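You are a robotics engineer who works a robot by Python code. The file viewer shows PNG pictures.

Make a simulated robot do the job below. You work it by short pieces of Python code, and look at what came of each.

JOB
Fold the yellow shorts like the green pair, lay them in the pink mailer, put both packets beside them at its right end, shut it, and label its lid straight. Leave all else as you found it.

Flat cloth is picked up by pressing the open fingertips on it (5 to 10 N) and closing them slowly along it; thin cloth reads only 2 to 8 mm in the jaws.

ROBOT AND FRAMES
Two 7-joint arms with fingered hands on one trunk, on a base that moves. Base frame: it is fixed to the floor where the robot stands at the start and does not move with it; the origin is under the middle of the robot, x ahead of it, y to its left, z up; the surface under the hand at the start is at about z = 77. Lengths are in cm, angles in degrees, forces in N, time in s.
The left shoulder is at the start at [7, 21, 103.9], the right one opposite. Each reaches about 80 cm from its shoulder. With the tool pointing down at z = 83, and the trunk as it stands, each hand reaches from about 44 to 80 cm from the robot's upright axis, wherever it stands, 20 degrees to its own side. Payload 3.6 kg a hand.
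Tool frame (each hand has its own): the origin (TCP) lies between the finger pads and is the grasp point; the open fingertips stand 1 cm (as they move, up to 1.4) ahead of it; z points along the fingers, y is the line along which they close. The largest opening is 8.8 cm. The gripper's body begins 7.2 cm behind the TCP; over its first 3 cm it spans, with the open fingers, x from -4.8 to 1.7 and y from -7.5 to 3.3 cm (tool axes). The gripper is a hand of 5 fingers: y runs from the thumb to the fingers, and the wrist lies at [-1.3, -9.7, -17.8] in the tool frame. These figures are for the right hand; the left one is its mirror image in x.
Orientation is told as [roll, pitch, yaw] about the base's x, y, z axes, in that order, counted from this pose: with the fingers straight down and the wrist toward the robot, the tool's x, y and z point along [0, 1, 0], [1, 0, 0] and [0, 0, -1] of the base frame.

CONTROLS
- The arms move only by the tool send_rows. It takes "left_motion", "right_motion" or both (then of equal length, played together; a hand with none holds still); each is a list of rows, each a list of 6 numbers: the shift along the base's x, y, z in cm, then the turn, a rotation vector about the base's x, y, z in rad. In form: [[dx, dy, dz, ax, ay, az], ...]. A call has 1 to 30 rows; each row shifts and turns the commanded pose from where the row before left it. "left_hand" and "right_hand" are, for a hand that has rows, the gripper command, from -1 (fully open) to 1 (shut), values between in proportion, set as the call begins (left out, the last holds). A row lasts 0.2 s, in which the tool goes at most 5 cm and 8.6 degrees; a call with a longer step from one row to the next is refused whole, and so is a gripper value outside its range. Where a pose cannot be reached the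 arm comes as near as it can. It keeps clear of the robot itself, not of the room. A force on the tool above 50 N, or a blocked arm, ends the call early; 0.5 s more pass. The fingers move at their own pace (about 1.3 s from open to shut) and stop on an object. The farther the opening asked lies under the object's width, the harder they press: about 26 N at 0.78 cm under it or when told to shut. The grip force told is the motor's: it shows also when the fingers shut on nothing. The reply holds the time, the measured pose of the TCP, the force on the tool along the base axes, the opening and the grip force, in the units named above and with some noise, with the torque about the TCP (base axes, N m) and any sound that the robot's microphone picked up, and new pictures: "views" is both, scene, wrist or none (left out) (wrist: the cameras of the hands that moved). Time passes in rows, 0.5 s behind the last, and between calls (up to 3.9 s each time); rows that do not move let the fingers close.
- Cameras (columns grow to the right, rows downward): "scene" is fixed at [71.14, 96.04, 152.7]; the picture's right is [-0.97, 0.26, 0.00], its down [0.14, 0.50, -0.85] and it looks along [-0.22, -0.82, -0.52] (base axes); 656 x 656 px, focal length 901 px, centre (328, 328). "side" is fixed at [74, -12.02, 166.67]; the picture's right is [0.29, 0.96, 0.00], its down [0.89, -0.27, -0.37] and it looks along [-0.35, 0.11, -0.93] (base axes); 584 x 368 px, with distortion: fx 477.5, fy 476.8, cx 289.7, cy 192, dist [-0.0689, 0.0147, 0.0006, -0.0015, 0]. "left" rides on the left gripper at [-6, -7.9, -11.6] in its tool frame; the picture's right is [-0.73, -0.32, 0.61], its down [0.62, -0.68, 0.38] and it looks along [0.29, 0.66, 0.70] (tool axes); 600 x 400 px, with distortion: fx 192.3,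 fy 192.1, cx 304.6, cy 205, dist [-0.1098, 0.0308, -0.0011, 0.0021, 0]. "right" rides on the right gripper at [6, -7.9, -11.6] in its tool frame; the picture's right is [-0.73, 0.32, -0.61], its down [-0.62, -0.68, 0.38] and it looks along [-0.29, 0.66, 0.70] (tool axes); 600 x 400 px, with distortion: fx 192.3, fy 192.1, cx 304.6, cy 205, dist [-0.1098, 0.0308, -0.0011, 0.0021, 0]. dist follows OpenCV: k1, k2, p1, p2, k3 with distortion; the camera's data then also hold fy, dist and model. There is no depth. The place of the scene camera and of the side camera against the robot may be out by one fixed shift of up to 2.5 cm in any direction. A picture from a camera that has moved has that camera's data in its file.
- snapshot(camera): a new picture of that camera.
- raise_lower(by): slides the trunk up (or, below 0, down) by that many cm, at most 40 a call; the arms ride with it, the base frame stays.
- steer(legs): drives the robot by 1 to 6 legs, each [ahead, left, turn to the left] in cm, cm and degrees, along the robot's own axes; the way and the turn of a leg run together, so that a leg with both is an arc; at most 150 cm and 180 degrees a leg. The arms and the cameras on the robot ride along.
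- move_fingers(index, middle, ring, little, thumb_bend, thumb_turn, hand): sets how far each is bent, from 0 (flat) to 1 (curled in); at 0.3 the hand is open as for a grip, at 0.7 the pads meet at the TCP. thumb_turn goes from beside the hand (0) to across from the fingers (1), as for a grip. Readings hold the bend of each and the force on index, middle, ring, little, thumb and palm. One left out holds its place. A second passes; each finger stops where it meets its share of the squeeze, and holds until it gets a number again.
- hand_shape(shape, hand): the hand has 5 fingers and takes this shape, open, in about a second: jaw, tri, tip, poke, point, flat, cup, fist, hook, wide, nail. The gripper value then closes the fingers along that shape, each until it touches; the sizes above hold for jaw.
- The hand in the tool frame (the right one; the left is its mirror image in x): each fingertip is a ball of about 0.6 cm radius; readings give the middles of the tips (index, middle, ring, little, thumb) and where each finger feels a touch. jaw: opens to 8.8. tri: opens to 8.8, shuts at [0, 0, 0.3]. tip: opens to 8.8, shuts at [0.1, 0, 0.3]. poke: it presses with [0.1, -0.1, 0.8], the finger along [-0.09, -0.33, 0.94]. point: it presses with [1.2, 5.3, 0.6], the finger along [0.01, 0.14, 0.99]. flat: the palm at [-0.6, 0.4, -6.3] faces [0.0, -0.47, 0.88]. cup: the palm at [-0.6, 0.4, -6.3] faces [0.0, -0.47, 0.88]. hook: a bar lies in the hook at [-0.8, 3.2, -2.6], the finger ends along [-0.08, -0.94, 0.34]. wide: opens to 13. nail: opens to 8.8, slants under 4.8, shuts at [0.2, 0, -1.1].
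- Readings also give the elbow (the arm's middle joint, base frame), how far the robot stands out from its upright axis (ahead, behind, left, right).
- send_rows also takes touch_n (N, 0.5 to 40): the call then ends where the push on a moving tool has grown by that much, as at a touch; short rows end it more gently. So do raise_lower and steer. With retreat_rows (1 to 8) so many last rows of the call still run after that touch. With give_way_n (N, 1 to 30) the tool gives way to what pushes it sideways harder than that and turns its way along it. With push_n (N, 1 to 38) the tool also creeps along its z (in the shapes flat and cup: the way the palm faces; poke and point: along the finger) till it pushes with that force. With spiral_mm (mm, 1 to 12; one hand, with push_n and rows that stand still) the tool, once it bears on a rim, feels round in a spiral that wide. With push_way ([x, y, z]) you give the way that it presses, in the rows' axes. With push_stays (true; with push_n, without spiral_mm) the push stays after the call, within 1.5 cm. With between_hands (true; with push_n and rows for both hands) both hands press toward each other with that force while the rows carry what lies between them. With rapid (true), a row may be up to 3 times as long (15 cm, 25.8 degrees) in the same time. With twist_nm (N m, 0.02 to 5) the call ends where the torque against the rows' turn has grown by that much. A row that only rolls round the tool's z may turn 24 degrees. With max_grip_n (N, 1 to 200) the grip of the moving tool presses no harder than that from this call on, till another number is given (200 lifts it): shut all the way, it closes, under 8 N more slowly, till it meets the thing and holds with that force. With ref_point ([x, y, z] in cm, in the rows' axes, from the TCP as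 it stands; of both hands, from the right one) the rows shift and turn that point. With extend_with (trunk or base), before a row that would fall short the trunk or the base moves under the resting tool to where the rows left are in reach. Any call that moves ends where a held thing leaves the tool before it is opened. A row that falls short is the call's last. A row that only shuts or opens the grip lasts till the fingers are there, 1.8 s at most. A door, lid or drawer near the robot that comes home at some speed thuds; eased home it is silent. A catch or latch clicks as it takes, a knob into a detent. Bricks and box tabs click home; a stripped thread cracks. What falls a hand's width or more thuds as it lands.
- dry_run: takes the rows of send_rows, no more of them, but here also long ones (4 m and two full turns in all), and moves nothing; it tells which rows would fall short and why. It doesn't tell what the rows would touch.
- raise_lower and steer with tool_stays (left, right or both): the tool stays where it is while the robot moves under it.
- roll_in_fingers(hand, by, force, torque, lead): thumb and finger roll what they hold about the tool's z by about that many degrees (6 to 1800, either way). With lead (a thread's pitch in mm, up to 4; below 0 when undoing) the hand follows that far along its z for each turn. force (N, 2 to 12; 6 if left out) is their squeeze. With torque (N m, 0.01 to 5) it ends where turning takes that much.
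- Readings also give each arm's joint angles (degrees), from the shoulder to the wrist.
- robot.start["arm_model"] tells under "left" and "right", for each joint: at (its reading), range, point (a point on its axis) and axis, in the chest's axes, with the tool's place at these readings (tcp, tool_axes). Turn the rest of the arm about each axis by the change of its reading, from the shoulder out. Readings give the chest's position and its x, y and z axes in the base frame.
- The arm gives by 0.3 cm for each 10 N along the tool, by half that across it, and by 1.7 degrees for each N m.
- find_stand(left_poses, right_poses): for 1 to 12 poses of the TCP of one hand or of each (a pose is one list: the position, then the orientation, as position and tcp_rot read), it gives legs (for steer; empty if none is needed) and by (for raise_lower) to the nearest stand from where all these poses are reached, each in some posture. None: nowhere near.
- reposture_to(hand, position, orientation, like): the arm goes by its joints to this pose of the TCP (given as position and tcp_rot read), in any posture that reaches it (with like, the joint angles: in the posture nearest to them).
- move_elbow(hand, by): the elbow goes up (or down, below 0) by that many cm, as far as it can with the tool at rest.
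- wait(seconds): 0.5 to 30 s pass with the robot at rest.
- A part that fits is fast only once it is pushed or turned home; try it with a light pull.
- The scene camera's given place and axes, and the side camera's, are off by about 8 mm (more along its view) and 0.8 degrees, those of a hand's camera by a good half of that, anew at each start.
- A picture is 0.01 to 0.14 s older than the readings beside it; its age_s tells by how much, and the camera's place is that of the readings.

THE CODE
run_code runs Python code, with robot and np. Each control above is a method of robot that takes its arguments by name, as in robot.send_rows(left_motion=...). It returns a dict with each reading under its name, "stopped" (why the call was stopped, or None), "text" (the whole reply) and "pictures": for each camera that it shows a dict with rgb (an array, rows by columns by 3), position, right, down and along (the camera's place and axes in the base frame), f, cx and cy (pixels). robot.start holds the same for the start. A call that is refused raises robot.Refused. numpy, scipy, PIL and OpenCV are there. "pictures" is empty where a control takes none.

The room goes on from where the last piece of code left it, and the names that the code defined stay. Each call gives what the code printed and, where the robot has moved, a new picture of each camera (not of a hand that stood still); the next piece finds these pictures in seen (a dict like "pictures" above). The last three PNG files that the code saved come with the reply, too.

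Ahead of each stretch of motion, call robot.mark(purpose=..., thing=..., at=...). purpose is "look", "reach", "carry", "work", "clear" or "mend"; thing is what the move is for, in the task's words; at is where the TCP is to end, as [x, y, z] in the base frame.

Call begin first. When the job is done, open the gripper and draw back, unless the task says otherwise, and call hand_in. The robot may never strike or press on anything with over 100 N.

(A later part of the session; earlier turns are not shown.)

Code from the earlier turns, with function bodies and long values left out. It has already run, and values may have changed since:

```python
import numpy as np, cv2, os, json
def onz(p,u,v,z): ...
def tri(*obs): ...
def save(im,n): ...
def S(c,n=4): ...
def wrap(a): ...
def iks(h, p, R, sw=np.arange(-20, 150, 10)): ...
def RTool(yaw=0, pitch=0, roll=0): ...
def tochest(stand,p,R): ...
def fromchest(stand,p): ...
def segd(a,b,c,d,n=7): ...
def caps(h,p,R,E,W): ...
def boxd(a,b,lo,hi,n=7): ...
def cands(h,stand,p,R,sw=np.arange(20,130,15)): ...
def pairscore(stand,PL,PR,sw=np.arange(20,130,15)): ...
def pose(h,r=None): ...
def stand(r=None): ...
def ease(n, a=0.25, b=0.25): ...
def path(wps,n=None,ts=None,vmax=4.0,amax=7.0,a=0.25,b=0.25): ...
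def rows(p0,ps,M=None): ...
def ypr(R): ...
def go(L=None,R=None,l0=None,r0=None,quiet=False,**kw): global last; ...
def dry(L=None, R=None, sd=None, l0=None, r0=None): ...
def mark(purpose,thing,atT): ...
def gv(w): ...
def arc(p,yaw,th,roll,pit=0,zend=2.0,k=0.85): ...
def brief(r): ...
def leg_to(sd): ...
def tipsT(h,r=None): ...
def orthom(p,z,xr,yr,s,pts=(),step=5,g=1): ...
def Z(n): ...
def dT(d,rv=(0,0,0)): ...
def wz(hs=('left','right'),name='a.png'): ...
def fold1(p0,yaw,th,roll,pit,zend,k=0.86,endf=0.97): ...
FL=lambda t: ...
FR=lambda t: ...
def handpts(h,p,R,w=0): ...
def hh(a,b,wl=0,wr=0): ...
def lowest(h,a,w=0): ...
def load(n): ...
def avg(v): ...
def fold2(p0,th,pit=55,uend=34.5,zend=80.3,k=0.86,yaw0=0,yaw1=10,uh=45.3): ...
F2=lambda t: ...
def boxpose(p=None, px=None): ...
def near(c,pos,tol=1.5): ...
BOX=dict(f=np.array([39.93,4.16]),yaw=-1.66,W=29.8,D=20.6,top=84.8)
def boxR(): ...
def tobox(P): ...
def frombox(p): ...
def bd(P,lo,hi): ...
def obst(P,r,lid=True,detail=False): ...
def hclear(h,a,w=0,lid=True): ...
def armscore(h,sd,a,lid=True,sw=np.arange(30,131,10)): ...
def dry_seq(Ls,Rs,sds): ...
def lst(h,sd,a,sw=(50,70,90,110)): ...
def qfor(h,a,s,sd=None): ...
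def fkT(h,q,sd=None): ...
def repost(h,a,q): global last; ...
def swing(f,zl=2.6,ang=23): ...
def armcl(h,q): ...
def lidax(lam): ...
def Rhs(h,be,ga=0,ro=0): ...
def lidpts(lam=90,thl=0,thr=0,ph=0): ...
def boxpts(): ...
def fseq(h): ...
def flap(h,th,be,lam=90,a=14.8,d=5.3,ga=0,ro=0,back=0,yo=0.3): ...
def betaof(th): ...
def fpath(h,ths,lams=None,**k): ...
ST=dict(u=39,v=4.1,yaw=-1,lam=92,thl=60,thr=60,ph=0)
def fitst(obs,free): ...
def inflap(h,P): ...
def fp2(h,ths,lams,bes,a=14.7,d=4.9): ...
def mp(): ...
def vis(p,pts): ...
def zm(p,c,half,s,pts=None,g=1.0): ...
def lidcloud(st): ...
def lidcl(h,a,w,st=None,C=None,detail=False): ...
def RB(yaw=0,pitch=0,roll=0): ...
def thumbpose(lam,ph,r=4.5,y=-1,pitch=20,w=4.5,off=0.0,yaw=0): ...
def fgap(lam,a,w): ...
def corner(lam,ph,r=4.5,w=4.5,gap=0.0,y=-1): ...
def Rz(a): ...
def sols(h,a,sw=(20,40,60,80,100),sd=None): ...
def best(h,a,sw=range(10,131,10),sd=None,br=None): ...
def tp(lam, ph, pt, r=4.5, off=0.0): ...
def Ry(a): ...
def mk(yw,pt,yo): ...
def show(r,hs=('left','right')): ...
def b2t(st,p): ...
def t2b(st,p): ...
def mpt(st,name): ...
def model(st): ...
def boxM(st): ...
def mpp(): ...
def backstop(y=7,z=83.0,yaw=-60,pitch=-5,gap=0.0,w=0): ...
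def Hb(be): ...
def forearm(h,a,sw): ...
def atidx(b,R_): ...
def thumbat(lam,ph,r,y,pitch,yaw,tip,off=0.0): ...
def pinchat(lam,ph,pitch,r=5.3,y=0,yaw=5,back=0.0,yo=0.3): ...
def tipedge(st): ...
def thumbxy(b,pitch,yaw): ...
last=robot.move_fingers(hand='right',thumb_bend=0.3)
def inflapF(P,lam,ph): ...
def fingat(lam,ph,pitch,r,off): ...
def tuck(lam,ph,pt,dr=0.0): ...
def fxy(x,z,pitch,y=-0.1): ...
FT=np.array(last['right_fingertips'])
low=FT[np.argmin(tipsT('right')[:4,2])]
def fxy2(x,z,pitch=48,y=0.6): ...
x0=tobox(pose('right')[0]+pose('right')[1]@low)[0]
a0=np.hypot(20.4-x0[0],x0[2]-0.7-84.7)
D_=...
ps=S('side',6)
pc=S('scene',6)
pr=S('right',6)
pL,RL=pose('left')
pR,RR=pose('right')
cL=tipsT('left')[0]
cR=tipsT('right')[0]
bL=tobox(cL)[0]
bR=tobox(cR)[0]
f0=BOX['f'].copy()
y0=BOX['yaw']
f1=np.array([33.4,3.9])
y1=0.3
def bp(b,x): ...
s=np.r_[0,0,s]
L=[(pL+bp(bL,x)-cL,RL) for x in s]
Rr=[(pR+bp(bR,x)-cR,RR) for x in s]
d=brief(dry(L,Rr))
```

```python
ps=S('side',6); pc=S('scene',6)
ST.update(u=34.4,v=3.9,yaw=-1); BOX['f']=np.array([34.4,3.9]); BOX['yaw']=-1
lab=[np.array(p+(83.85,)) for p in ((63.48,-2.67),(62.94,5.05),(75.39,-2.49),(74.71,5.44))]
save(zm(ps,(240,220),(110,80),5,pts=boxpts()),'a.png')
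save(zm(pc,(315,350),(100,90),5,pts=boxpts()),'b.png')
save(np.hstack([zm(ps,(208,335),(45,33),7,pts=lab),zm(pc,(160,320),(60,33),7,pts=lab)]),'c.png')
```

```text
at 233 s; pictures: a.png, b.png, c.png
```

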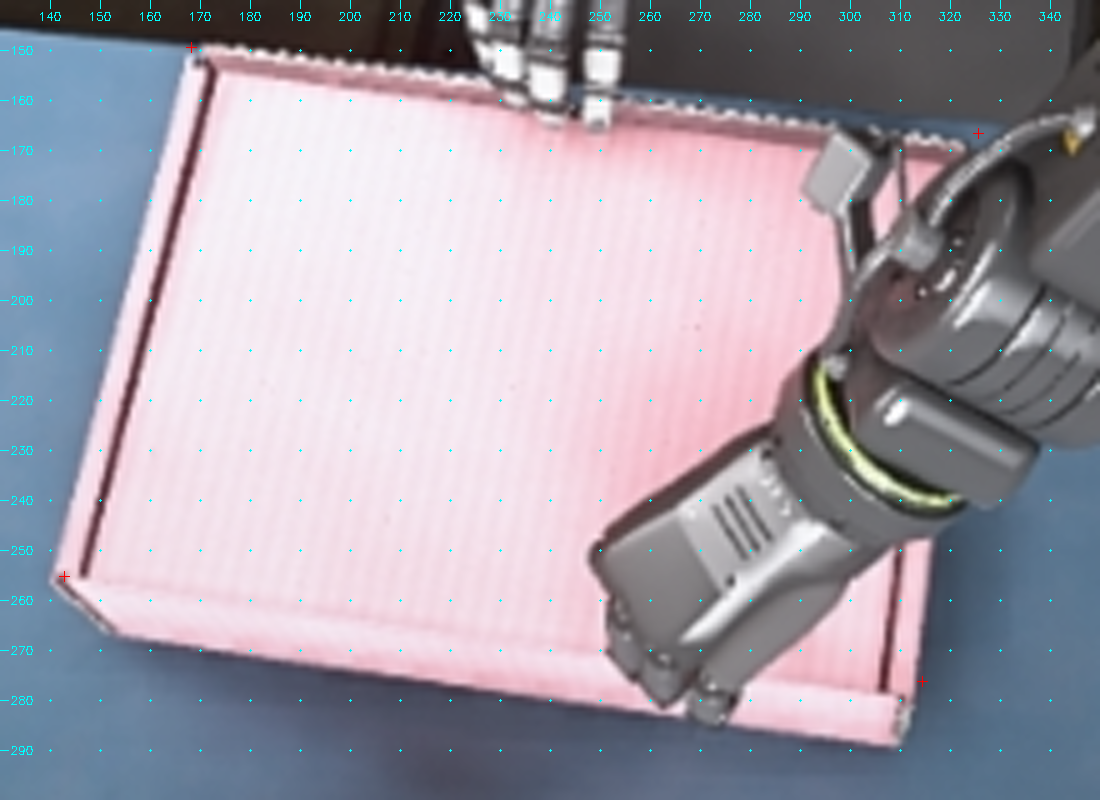

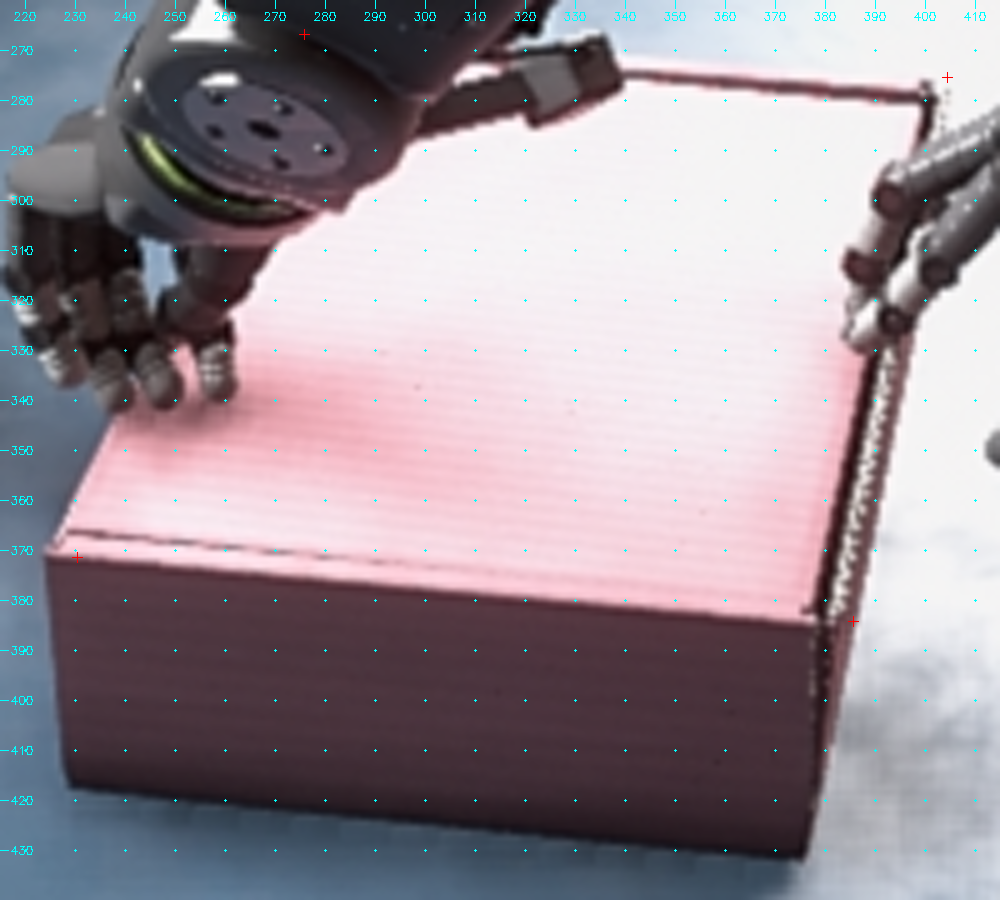

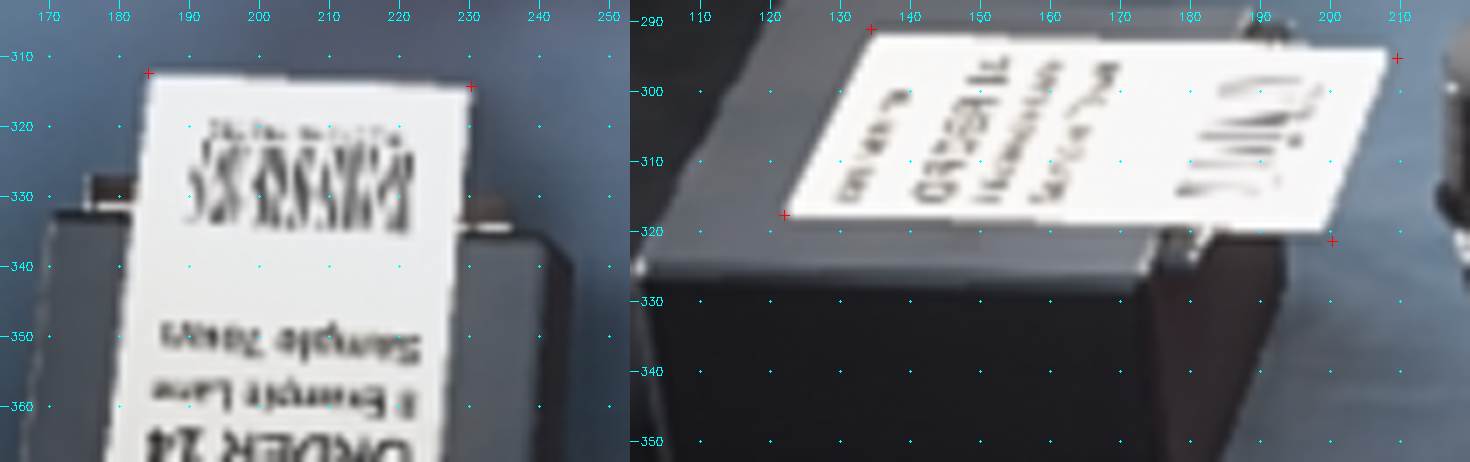

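```python
fitst([(ps,'RF',(167,151)),(ps,'RB',(140.5,256)),(ps,'LB',(312,280)),(ps,'LBb',(310,289)),(ps,'RBb',(152,266.5)),(pc,'LB',(224,371)),(pc,'LBb',(228.5,417.5)),(pc,'LF',(378,384)),(pc,'LFb',(376,431.5))],['u','v','yaw'])
for q_ in (((184,312.3),(208.3,294)),((230.3,314.3),(199.2,320))):
    print('corner',tri((ps,*q_[0]),(pc,*q_[1])))
print('far',onz(pc,134.5,291.5,83.85),onz(pc,122,317.7,83.85),'near',onz(pc,208.3,294,83.85),onz(pc,199.2,320,83.85))
print('bar',onz(ps,175.5,331.5,83.6),onz(ps,235.5,334.5,83.6),onz(ps,176,327,83.6),onz(ps,235,330,83.6))
def closedcl(h,a,w):
    P,r_=handpts(h,*a,w); t=np.linspace(0,1,6)[:,None]
    Q=np.r_[P,np.concatenate([P[i]+t*(P[i+1]-P[i]) for i in (20,21,22)])]; rq=np.r_[r_,np.concatenate([r_[i]+t[:,0]*(r_[i+1]-r_[i]) for i in (20,21,22)])]
    d=bd(tobox(Q),[-0.4,-14.9,77],[20.5,14.9,85.0])-rq; return round(float(d.min()),2),int(d.argmin())
for pt in (30,35,40,45,50,55):
    o=[]
    for w in (0,1.6,2.6):
        R_=RTool(4,pt); a=(np.array([64.4,1.3,83.9])-R_@[0,-0.4,0.3],R_); o.append(closedcl('right',a,w))
    print(pt,o,best('right',a,br=1,sw=range(10,90,10)))
```

```text
{'u': 35.02, 'v': 3.95, 'yaw': -2.1, 'lam': 0, 'thl': 87, 'thr': 86, 'ph': 90, 'tilt': 0, 'roll': 0, 'dz': 0}
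[[1.1, -0.0], [0.1, 0.8], [-0.2, 1.1], [-0.2, 0.5], [0.7, 0.5], [0.4, -1.6], [-0.2, -0.7], [0.5, -0.1], [1.2, 0.6]]
corner (array([63.56631635, -2.60753339, 84.14284572]), [0.09, 0.09])
corner (array([63.01531091,  5.11784659, 84.15308331]), [0.04, 0.04])
far [75.35930222 -2.40248568 83.85      ] [74.70319159  5.4363058  83.85      ] near [63.78684064 -3.04781804 83.85      ] [63.20251565  4.66000358 83.85      ]
bar [66.68718166 -3.61652903 83.6       ] [66.08321746  6.36105819 83.6       ] [65.95771083 -3.66719528 83.6       ] [65.37262373  6.17605122 83.6       ]
30 [(2.28, 23), (2.12, 53), (2.0, 53)] (6, 10, [34, -6, -24, 63, 158, 34, -146])
35 [(1.57, 23), (1.43, 23), (1.34, 23)] (14, 10, [32, -5, -25, 63, 150, 29, -139])
40 [(0.87, 23), (0.72, 23), (0.62, 23)] (24, 30, [36, 4, -43, 63, 140, 31, -110])
45 [(-0.22, 35), (-0.22, 35), (-0.22, 35)] (32, 50, [42, 10, -62, 61, 132, 37, -85])
50 [(-1.51, 35), (-1.51, 35), (-1.51, 35)] (34, 60, [46, 11, -72, 59, 126, 42, -70])
55 [(-3.14, 34), (-3.14, 34), (-3.14, 34)] (33, 70, [49, 10, -82, 55, 122, 48, -58])
at 233 s; pictures: none, as the robot has not moved
```

```python
RG=RTool(4,38); PG=np.array([64.9,1.35,84.65]); ax=Rz(4)@np.array([1,0,0.])
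pL,RL=pose('left'); pR,RR=pose('right')
PRE=(PG-2.6*ax+[0,0,0.3],RG)
wr=[(pR,RR),(pR+[0.2,0,4.2],RR),(np.array([42,3.2,91]),RTool(0,44)),(np.array([54,1.5,90]),RTool(3,39)),(np.array([60.5,1.1,86.8]),RG),PRE]
wl=[(pL,RL),(pL+[0,1,3],RL),(np.array([52,18,91.5]),RTool(-58,5)),(np.array([50.5,23,92]),RTool(-62,5))]
Rr=path(wr,n=17,ts=[0,2,4.5,8,10.3,11.6]); L=path(wl,n=10,ts=[0,1.5,4.2,6]); L=L+[L[-1]]*7
print([hh(a,b,0,3.4) for a,b in zip(L,Rr)]); print([closedcl('right',a,3.4)[0] for a in Rr])
d=brief(dry(L+[L[-1]],Rr+[(PG,RG)])); print(d)
if 'every row' in d:
    mark('reach','label',PG); go(L,Rr,right_hand=gv(3.4))
```

```text
[11.3, 11.5, 12.0, 12.6, 13.7, 14.5, 13.7, 14.2, 15.2, 16.1, 14.7, 13.4, 12.7, 12.4, 12.4, 12.4, 12.4]
[0.61, 0.59, 0.64, 1.47, 2.19, 3.04, 3.42, 3.38, 3.22, 2.94, 2.57, 1.73, 0.84, 0.51, 0.34, 0.14, 0.02]
every row is in reach
t 237.8 stopped: None | stand [ -4.8   6.   -2.1 118.8] | sound None
  left p [50.29 23.27 91.52] box [14.55 19.87 91.52] F [-0.3  0.2 -0.9] mean None w 0.01 g 26.2 ff [0.0, 0.1, 0.1, 0.1, 0.0, 0.0] 
     q [110.7, 46.1, -140.1, 94.2, -31.0, 21.2, 119.7] elb [ 25.  47. 125.] touch None
  right p [61.91  1.08 84.42] box [26.97 -1.88 84.42] F [ 1.  -0.2 -1.1] mean None w 3.53 g 0.0 ff [0.0, 0.0, 0.0, 0.0, 0.1, 0.0] 
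     q [31.4, 6.6, -42.4, 73.2, 146.2, 36.2, -117.8] elb [ 19. -17.  94.] touch None
at 238 s; pictures: scene, right, left, side
```

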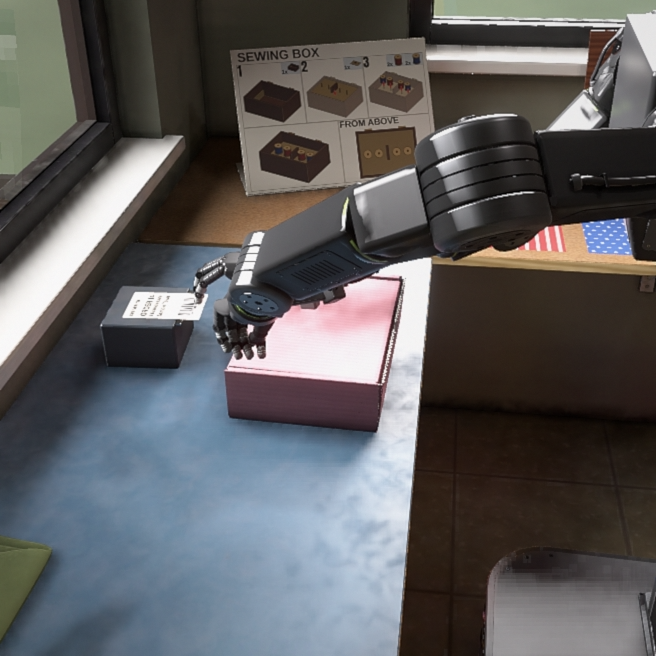

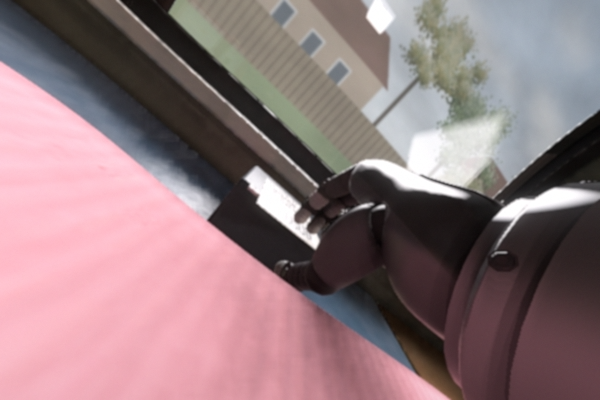

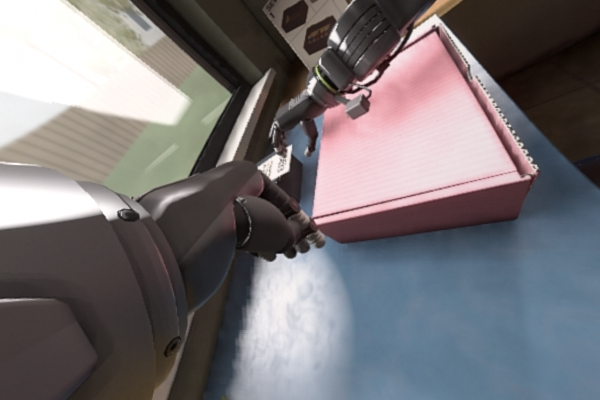

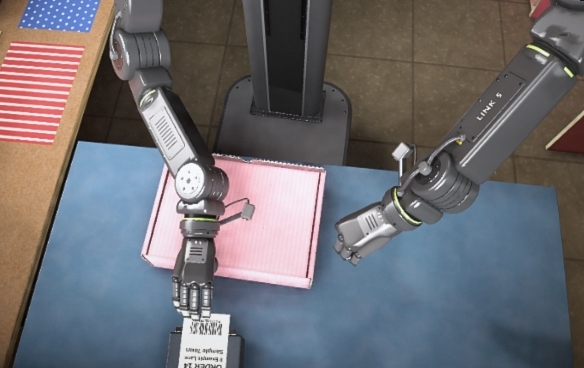

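```python
pr=S('right',8); pl=S('left',8); ps=S('side',6); pc=S('scene',6)
lab=[np.array(p) for p in ((63.57,-2.61,84.14),(63.02,5.12,84.15),(75.36,-2.4,83.85),(74.7,5.44,83.85),(65.4,6.2,83.6))]
tp_=list(tipsT('right')); print(np.round(tp_,2).tolist())
save(zm(pr,(290,225),(65,70),8,pts=lab+tp_,g=1.0),'a.png')
save(zm(pl,(295,140),(40,50),10,pts=lab+tp_,g=1.0),'b.png')
save(np.hstack([zm(ps,(205,320),(40,33),7,pts=lab+tp_),zm(pc,(185,300),(50,33),7,pts=lab+tp_)]),'c.png')
```

```text
[[63.91, 1.75, 85.56], [63.98, 0.24, 85.58], [63.9, -1.09, 85.85], [63.54, -2.43, 86.75], [60.16, 1.0, 82.81]]
at 238 s; pictures: a.png, b.png, c.png
```

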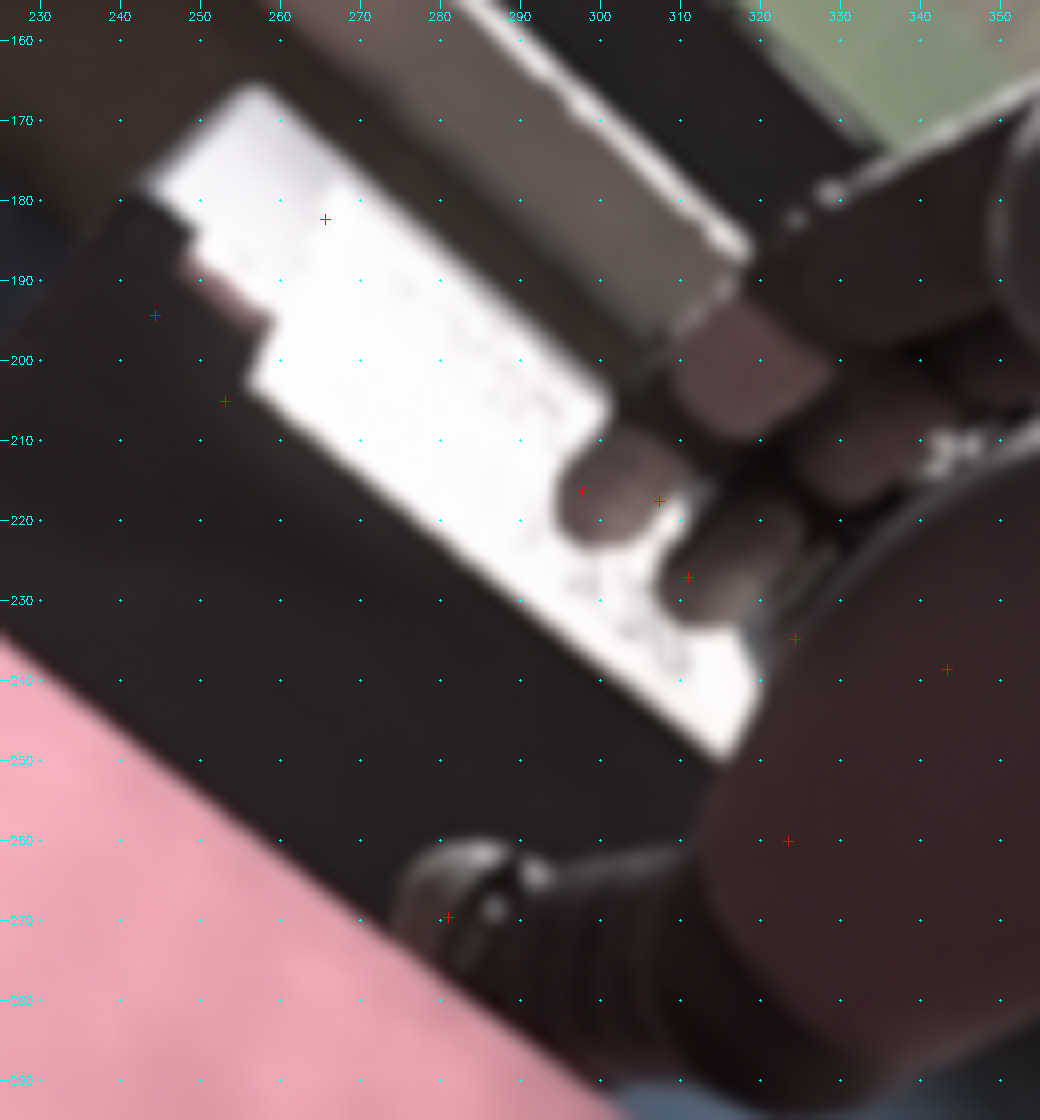

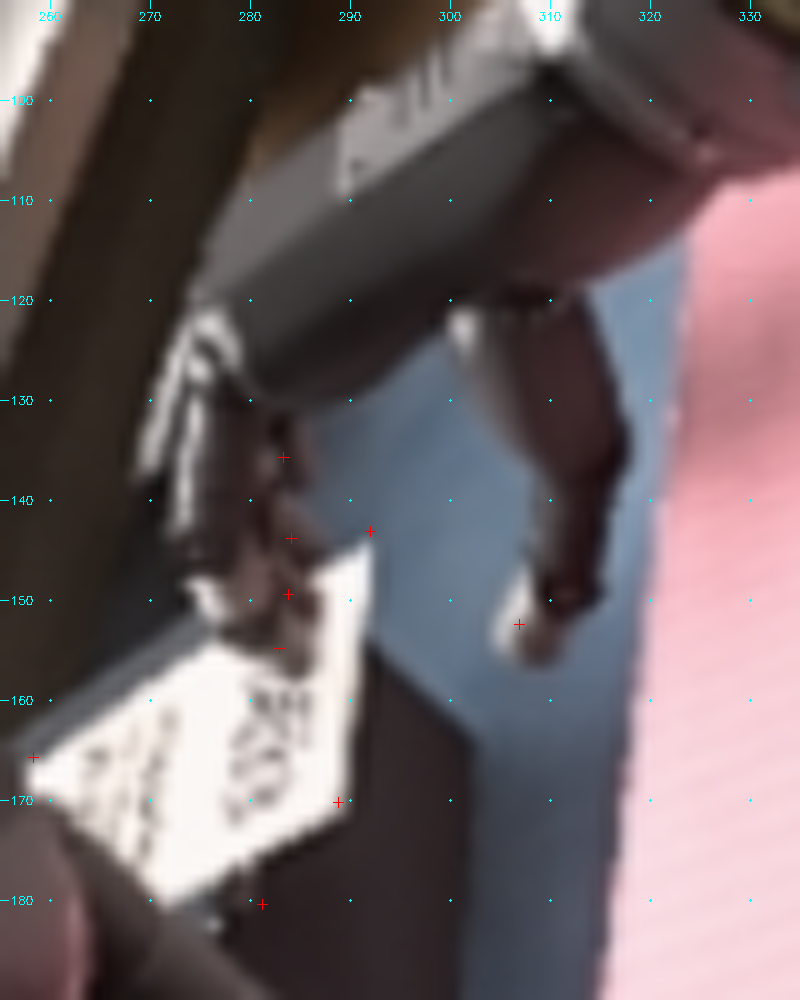

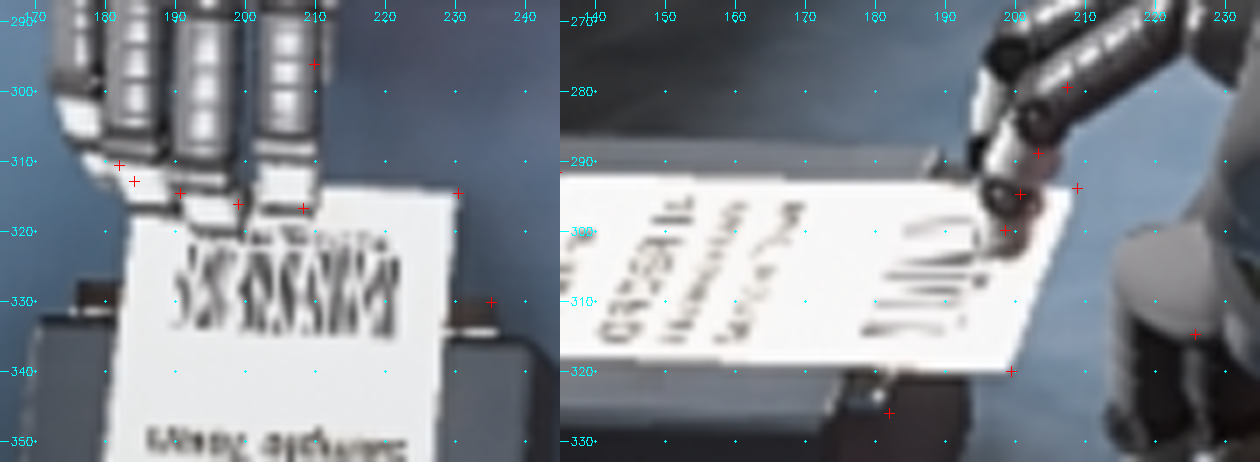

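```python
PG=np.array([65.1,1.35,84.85]); pR,RR=pose('right')
Rr=path([(pR,RR),(np.array([63.6,1.25,84.6]),RG),(PG,RG)],n=5)
mark('reach','label',PG); go(None,Rr); print(np.round(tipsT('right'),2).tolist())
pr=S('right',4); pl=S('left',4); tp_=list(tipsT('right'))
save(np.hstack([zm(pr,(290,235),(55,55),5,pts=tp_,g=1.0),zm(pl,(285,150),(35,34.375).__class__((35,34)),8,pts=tp_)[:544].repeat(1,0)[:544,:550] if False else cv2.resize(zm(pl,(285,150),(35,35),8,pts=tp_),(550,550))]),'a.png')
```

```text
t 239.3 stopped: None | stand [ -4.8   6.1  -2.1 118.8] | sound None
  right p [65.42  1.38 85.08] box [30.47 -1.46 85.08] F [-0.2 -0.7  0.6] mean None w 3.53 g 0.1 ff [0.0, 0.0, 0.0, 0.0, 0.0, 0.1] 
     q [37.3, 3.4, -42.0, 63.1, 146.0, 32.5, -116.3] elb [ 21. -16.  96.] touch None
[[67.43, 2.04, 86.21], [67.5, 0.53, 86.24], [67.41, -0.8, 86.51], [67.05, -2.14, 87.42], [63.67, 1.29, 83.47]]
at 239 s; pictures: scene, right, side, a.png
```

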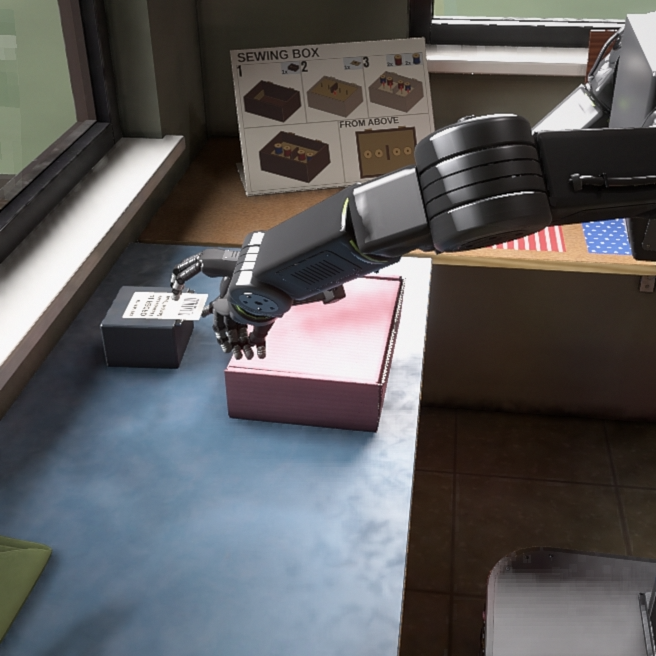

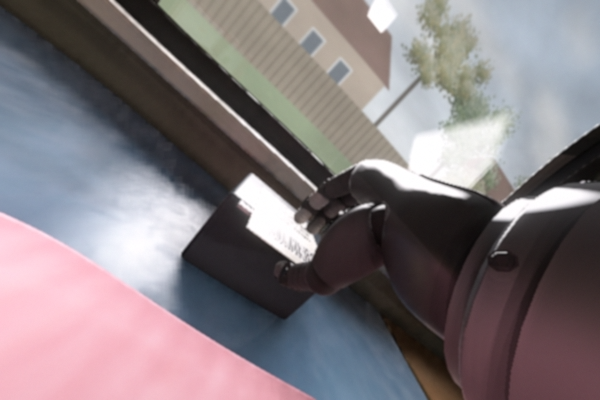

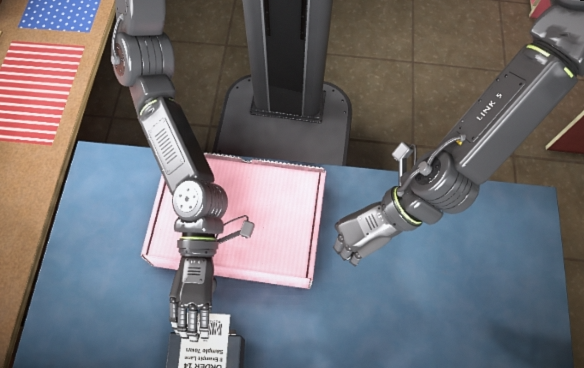

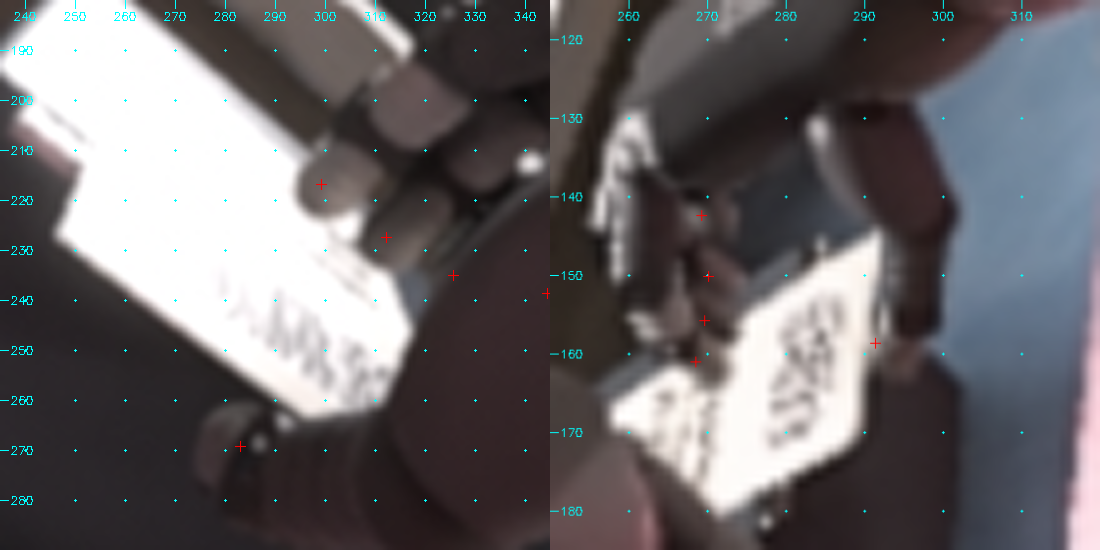

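```python
mark('work','label',[65.25,1.35,85.0])
last=robot.send_rows(right_motion=[dT([-0.15,0,-0.08],[0,0,0])]+Z(4),right_hand=1,max_grip_n=14); show(last,['right']); print(last['right_fingertips'],np.round(tipsT('right'),2).tolist())
pr=S('right',4); pl=S('left',4); pc=S('scene',4)
save(np.hstack([zm(pr,(290,225),(55,55),5),cv2.resize(zm(pl,(280,155),(35,35),8),(550,550))]),'a.png'); save(zm(pc,(175,300),(65,40),8),'b.png')
```

```text
t 240.9 stopped: None | stand [ -5.    6.2  -2.1 118.8] | sound None
  right p [65.01  1.46 85.25] box [30.06 -1.39 85.25] F [-1.   0.3  3.4] mean [-0.3 -0.1  0.6] w 0.54 g 5.0 ff [0.3, 2.2, 2.3, 0.0, 1.0, 0.0] 
     q [37.0, 3.5, -42.1, 63.6, 145.8, 32.6, -116.3] elb [ 21. -16.  95.] touch [None, [-1.21, 0.6, 0.99], [-2.66, 0.24, 0.71], None, [-0.02, -1.16, -1.1]]
[[0.49, 0.81, 0.24], [-1.0, 0.82, 0.42], [-2.34, 0.41, 0.17], [-3.56, 0.44, -1.01], [-0.03, -1.26, 0.32]] [[65.76, 2.0, 85.56], [65.98, 0.52, 85.43], [65.59, -0.85, 85.38], [64.97, -2.11, 86.33], [64.22, 1.37, 84.22]]
at 241 s; pictures: scene, right, side, a.png, b.png
```

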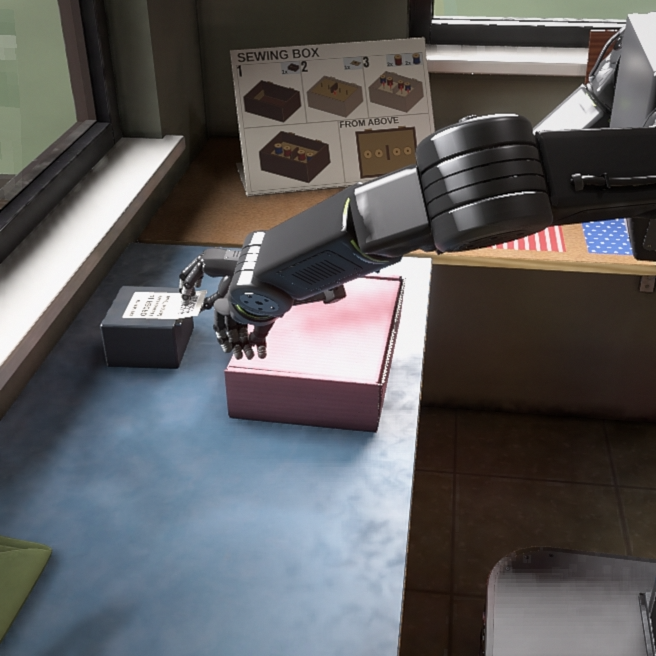

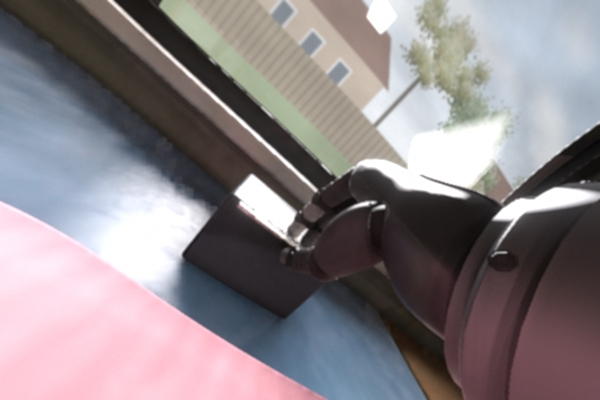

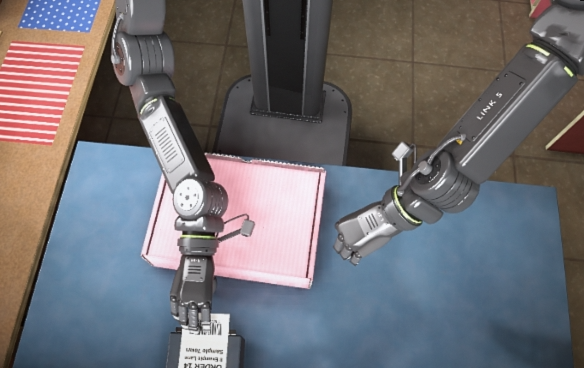

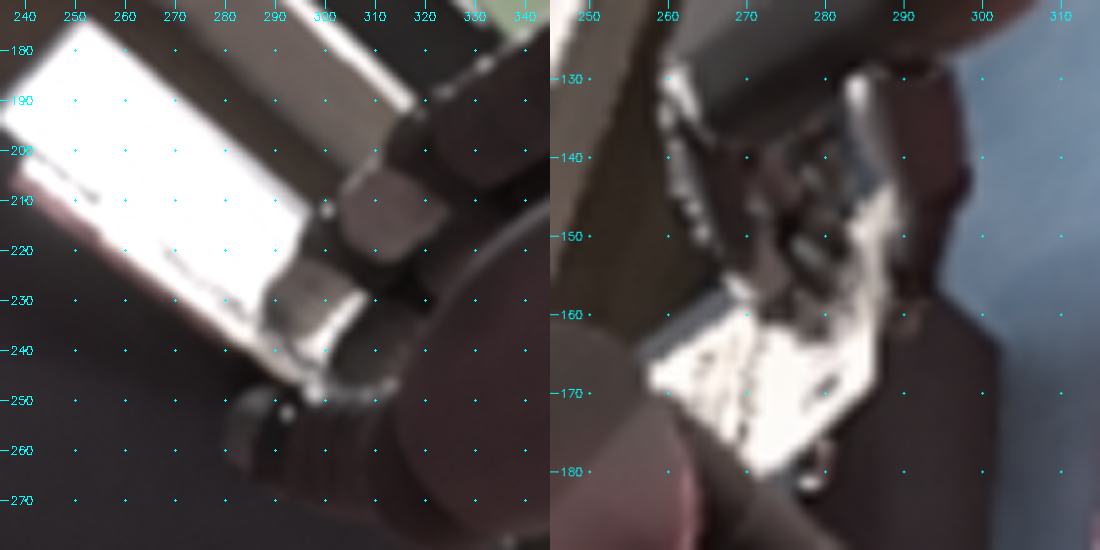

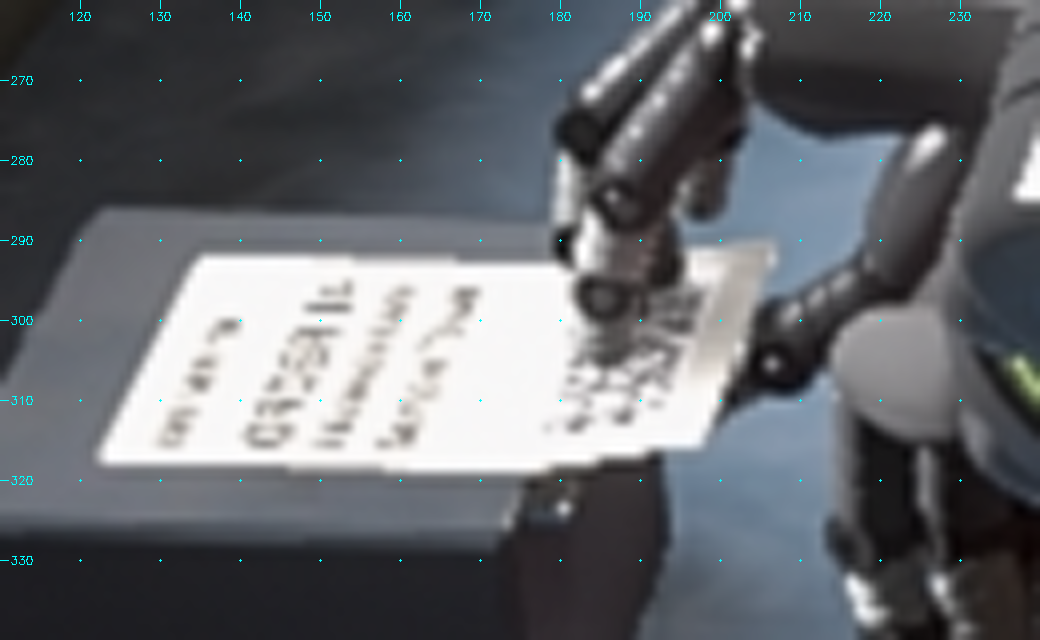

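```python
last=robot.wait(seconds=0.5); show(last,['right']); print(last['right_fingertips'],np.round(tipsT('right'),2).tolist())
pr=S('right',4); pl=S('left',4); pc=S('scene',4)
save(np.hstack([zm(pr,(290,225),(55,55),5),cv2.resize(zm(pl,(280,155),(35,35),8),(550,550))]),'a.png'); save(zm(pc,(175,300),(65,40),8),'b.png')
```

```text
t 241.4 stopped: None | stand [ -5.    6.2  -2.1 118.8] | sound None
  right p [65.13  1.34 85.34] box [30.19 -1.5  85.34] F [ 0.8 -0.9  4.8] mean [ 0.  -0.2  4.9] w 0.56 g 6.9 ff [5.0, 1.1, 2.2, 0.0, 3.3, 0.0] 
     q [37.0, 3.5, -42.1, 63.6, 145.7, 32.6, -116.2] elb [ 21. -16.  95.] touch [[0.5, 0.29, 0.57], [-1.02, 0.43, 0.87], [-2.51, 0.16, 0.53], None, [0.03, -1.08, -1.27]]
[[0.5, 0.57, 0.41], [-0.97, 0.73, 0.29], [-2.32, 0.42, 0.17], [-3.6, 0.3, -1.03], [0.0, -0.99, 0.17]] [[65.8, 1.89, 85.37], [65.95, 0.43, 85.57], [65.73, -0.94, 85.47], [64.98, -2.28, 86.34], [64.46, 1.29, 84.59]]
at 241 s; pictures: scene, side, a.png, b.png
```

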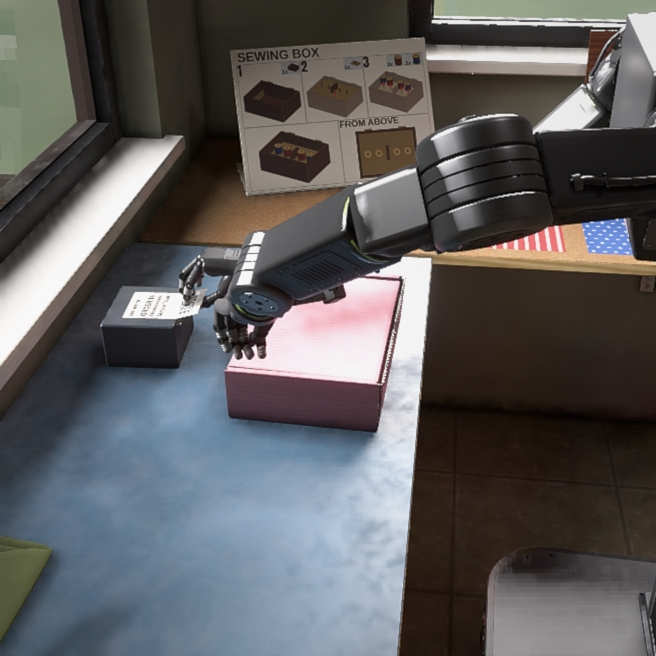

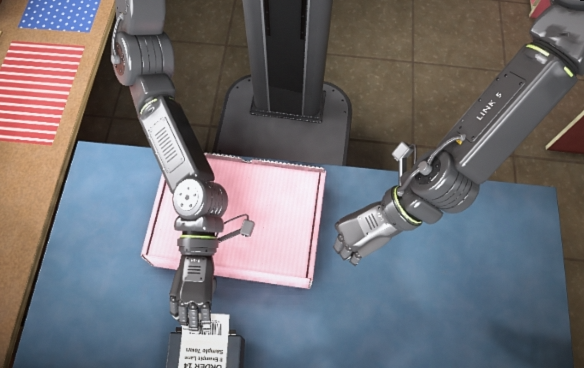

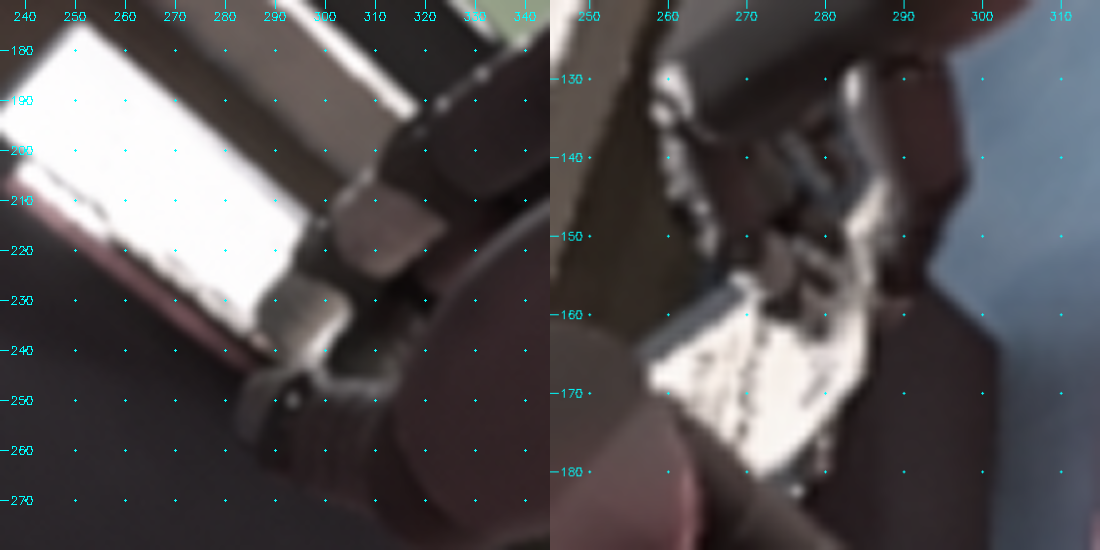

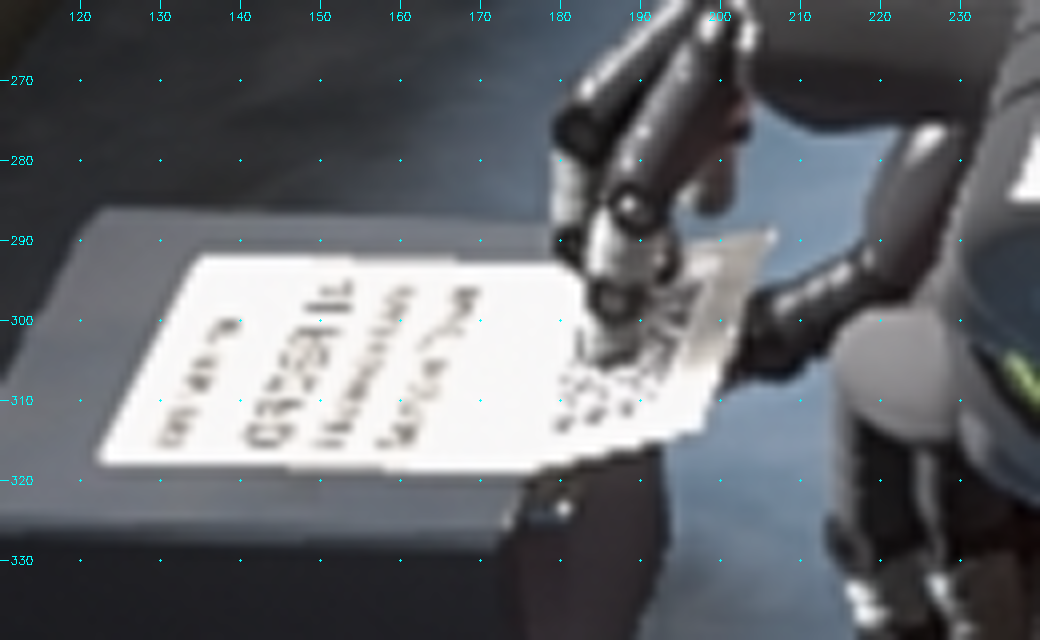

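```python
mark('work','label',[66.4,1.4,87.2])
st_=[(0.3,0.2),(0.3,0.3),(0.25,0.4),(0.25,0.5),(0.25,0.5)]
last=robot.send_rows(right_motion=[dT([a*np.cos(0.07),a*np.sin(0.07),b],[0,0,0]) for a,b in st_],touch_n=12); show(last,['right']); print(last['right_fingertips'])
pr=S('right',4); pl=S('left',4); pc=S('scene',4)
save(np.hstack([zm(pr,(290,235),(55,55),5),cv2.resize(zm(pl,(275,150),(35,35),8),(550,550))]),'a.png'); save(zm(pc,(175,295),(65,45),8),'b.png')
```

```text
t 243.1 stopped: None | stand [ -4.8   6.   -2.1 118.8] | sound None
  right p [66.54  1.49 86.87] box [31.59 -1.3  86.87] F [-1.8 -3.6 -0.4] mean None w 0.18 g 14.1 ff [9.9, 1.4, 0.2, 0.0, 12.6, 0.0] 
     q [40.2, 3.0, -42.5, 62.0, 149.3, 33.4, -118.4] elb [ 22. -16.  96.] touch [[1.05, -0.17, 0.17], [-0.98, -0.07, -0.04], None, None, [0.07, -0.22, 0.26]]
[[1.01, 0.13, 0.33], [-0.89, 0.33, 0.07], [-2.25, 0.11, -0.01], [-3.41, 0.15, -1.12], [0.18, -0.51, 0.12]]
at 243 s; pictures: scene, right, side, a.png, b.png
```

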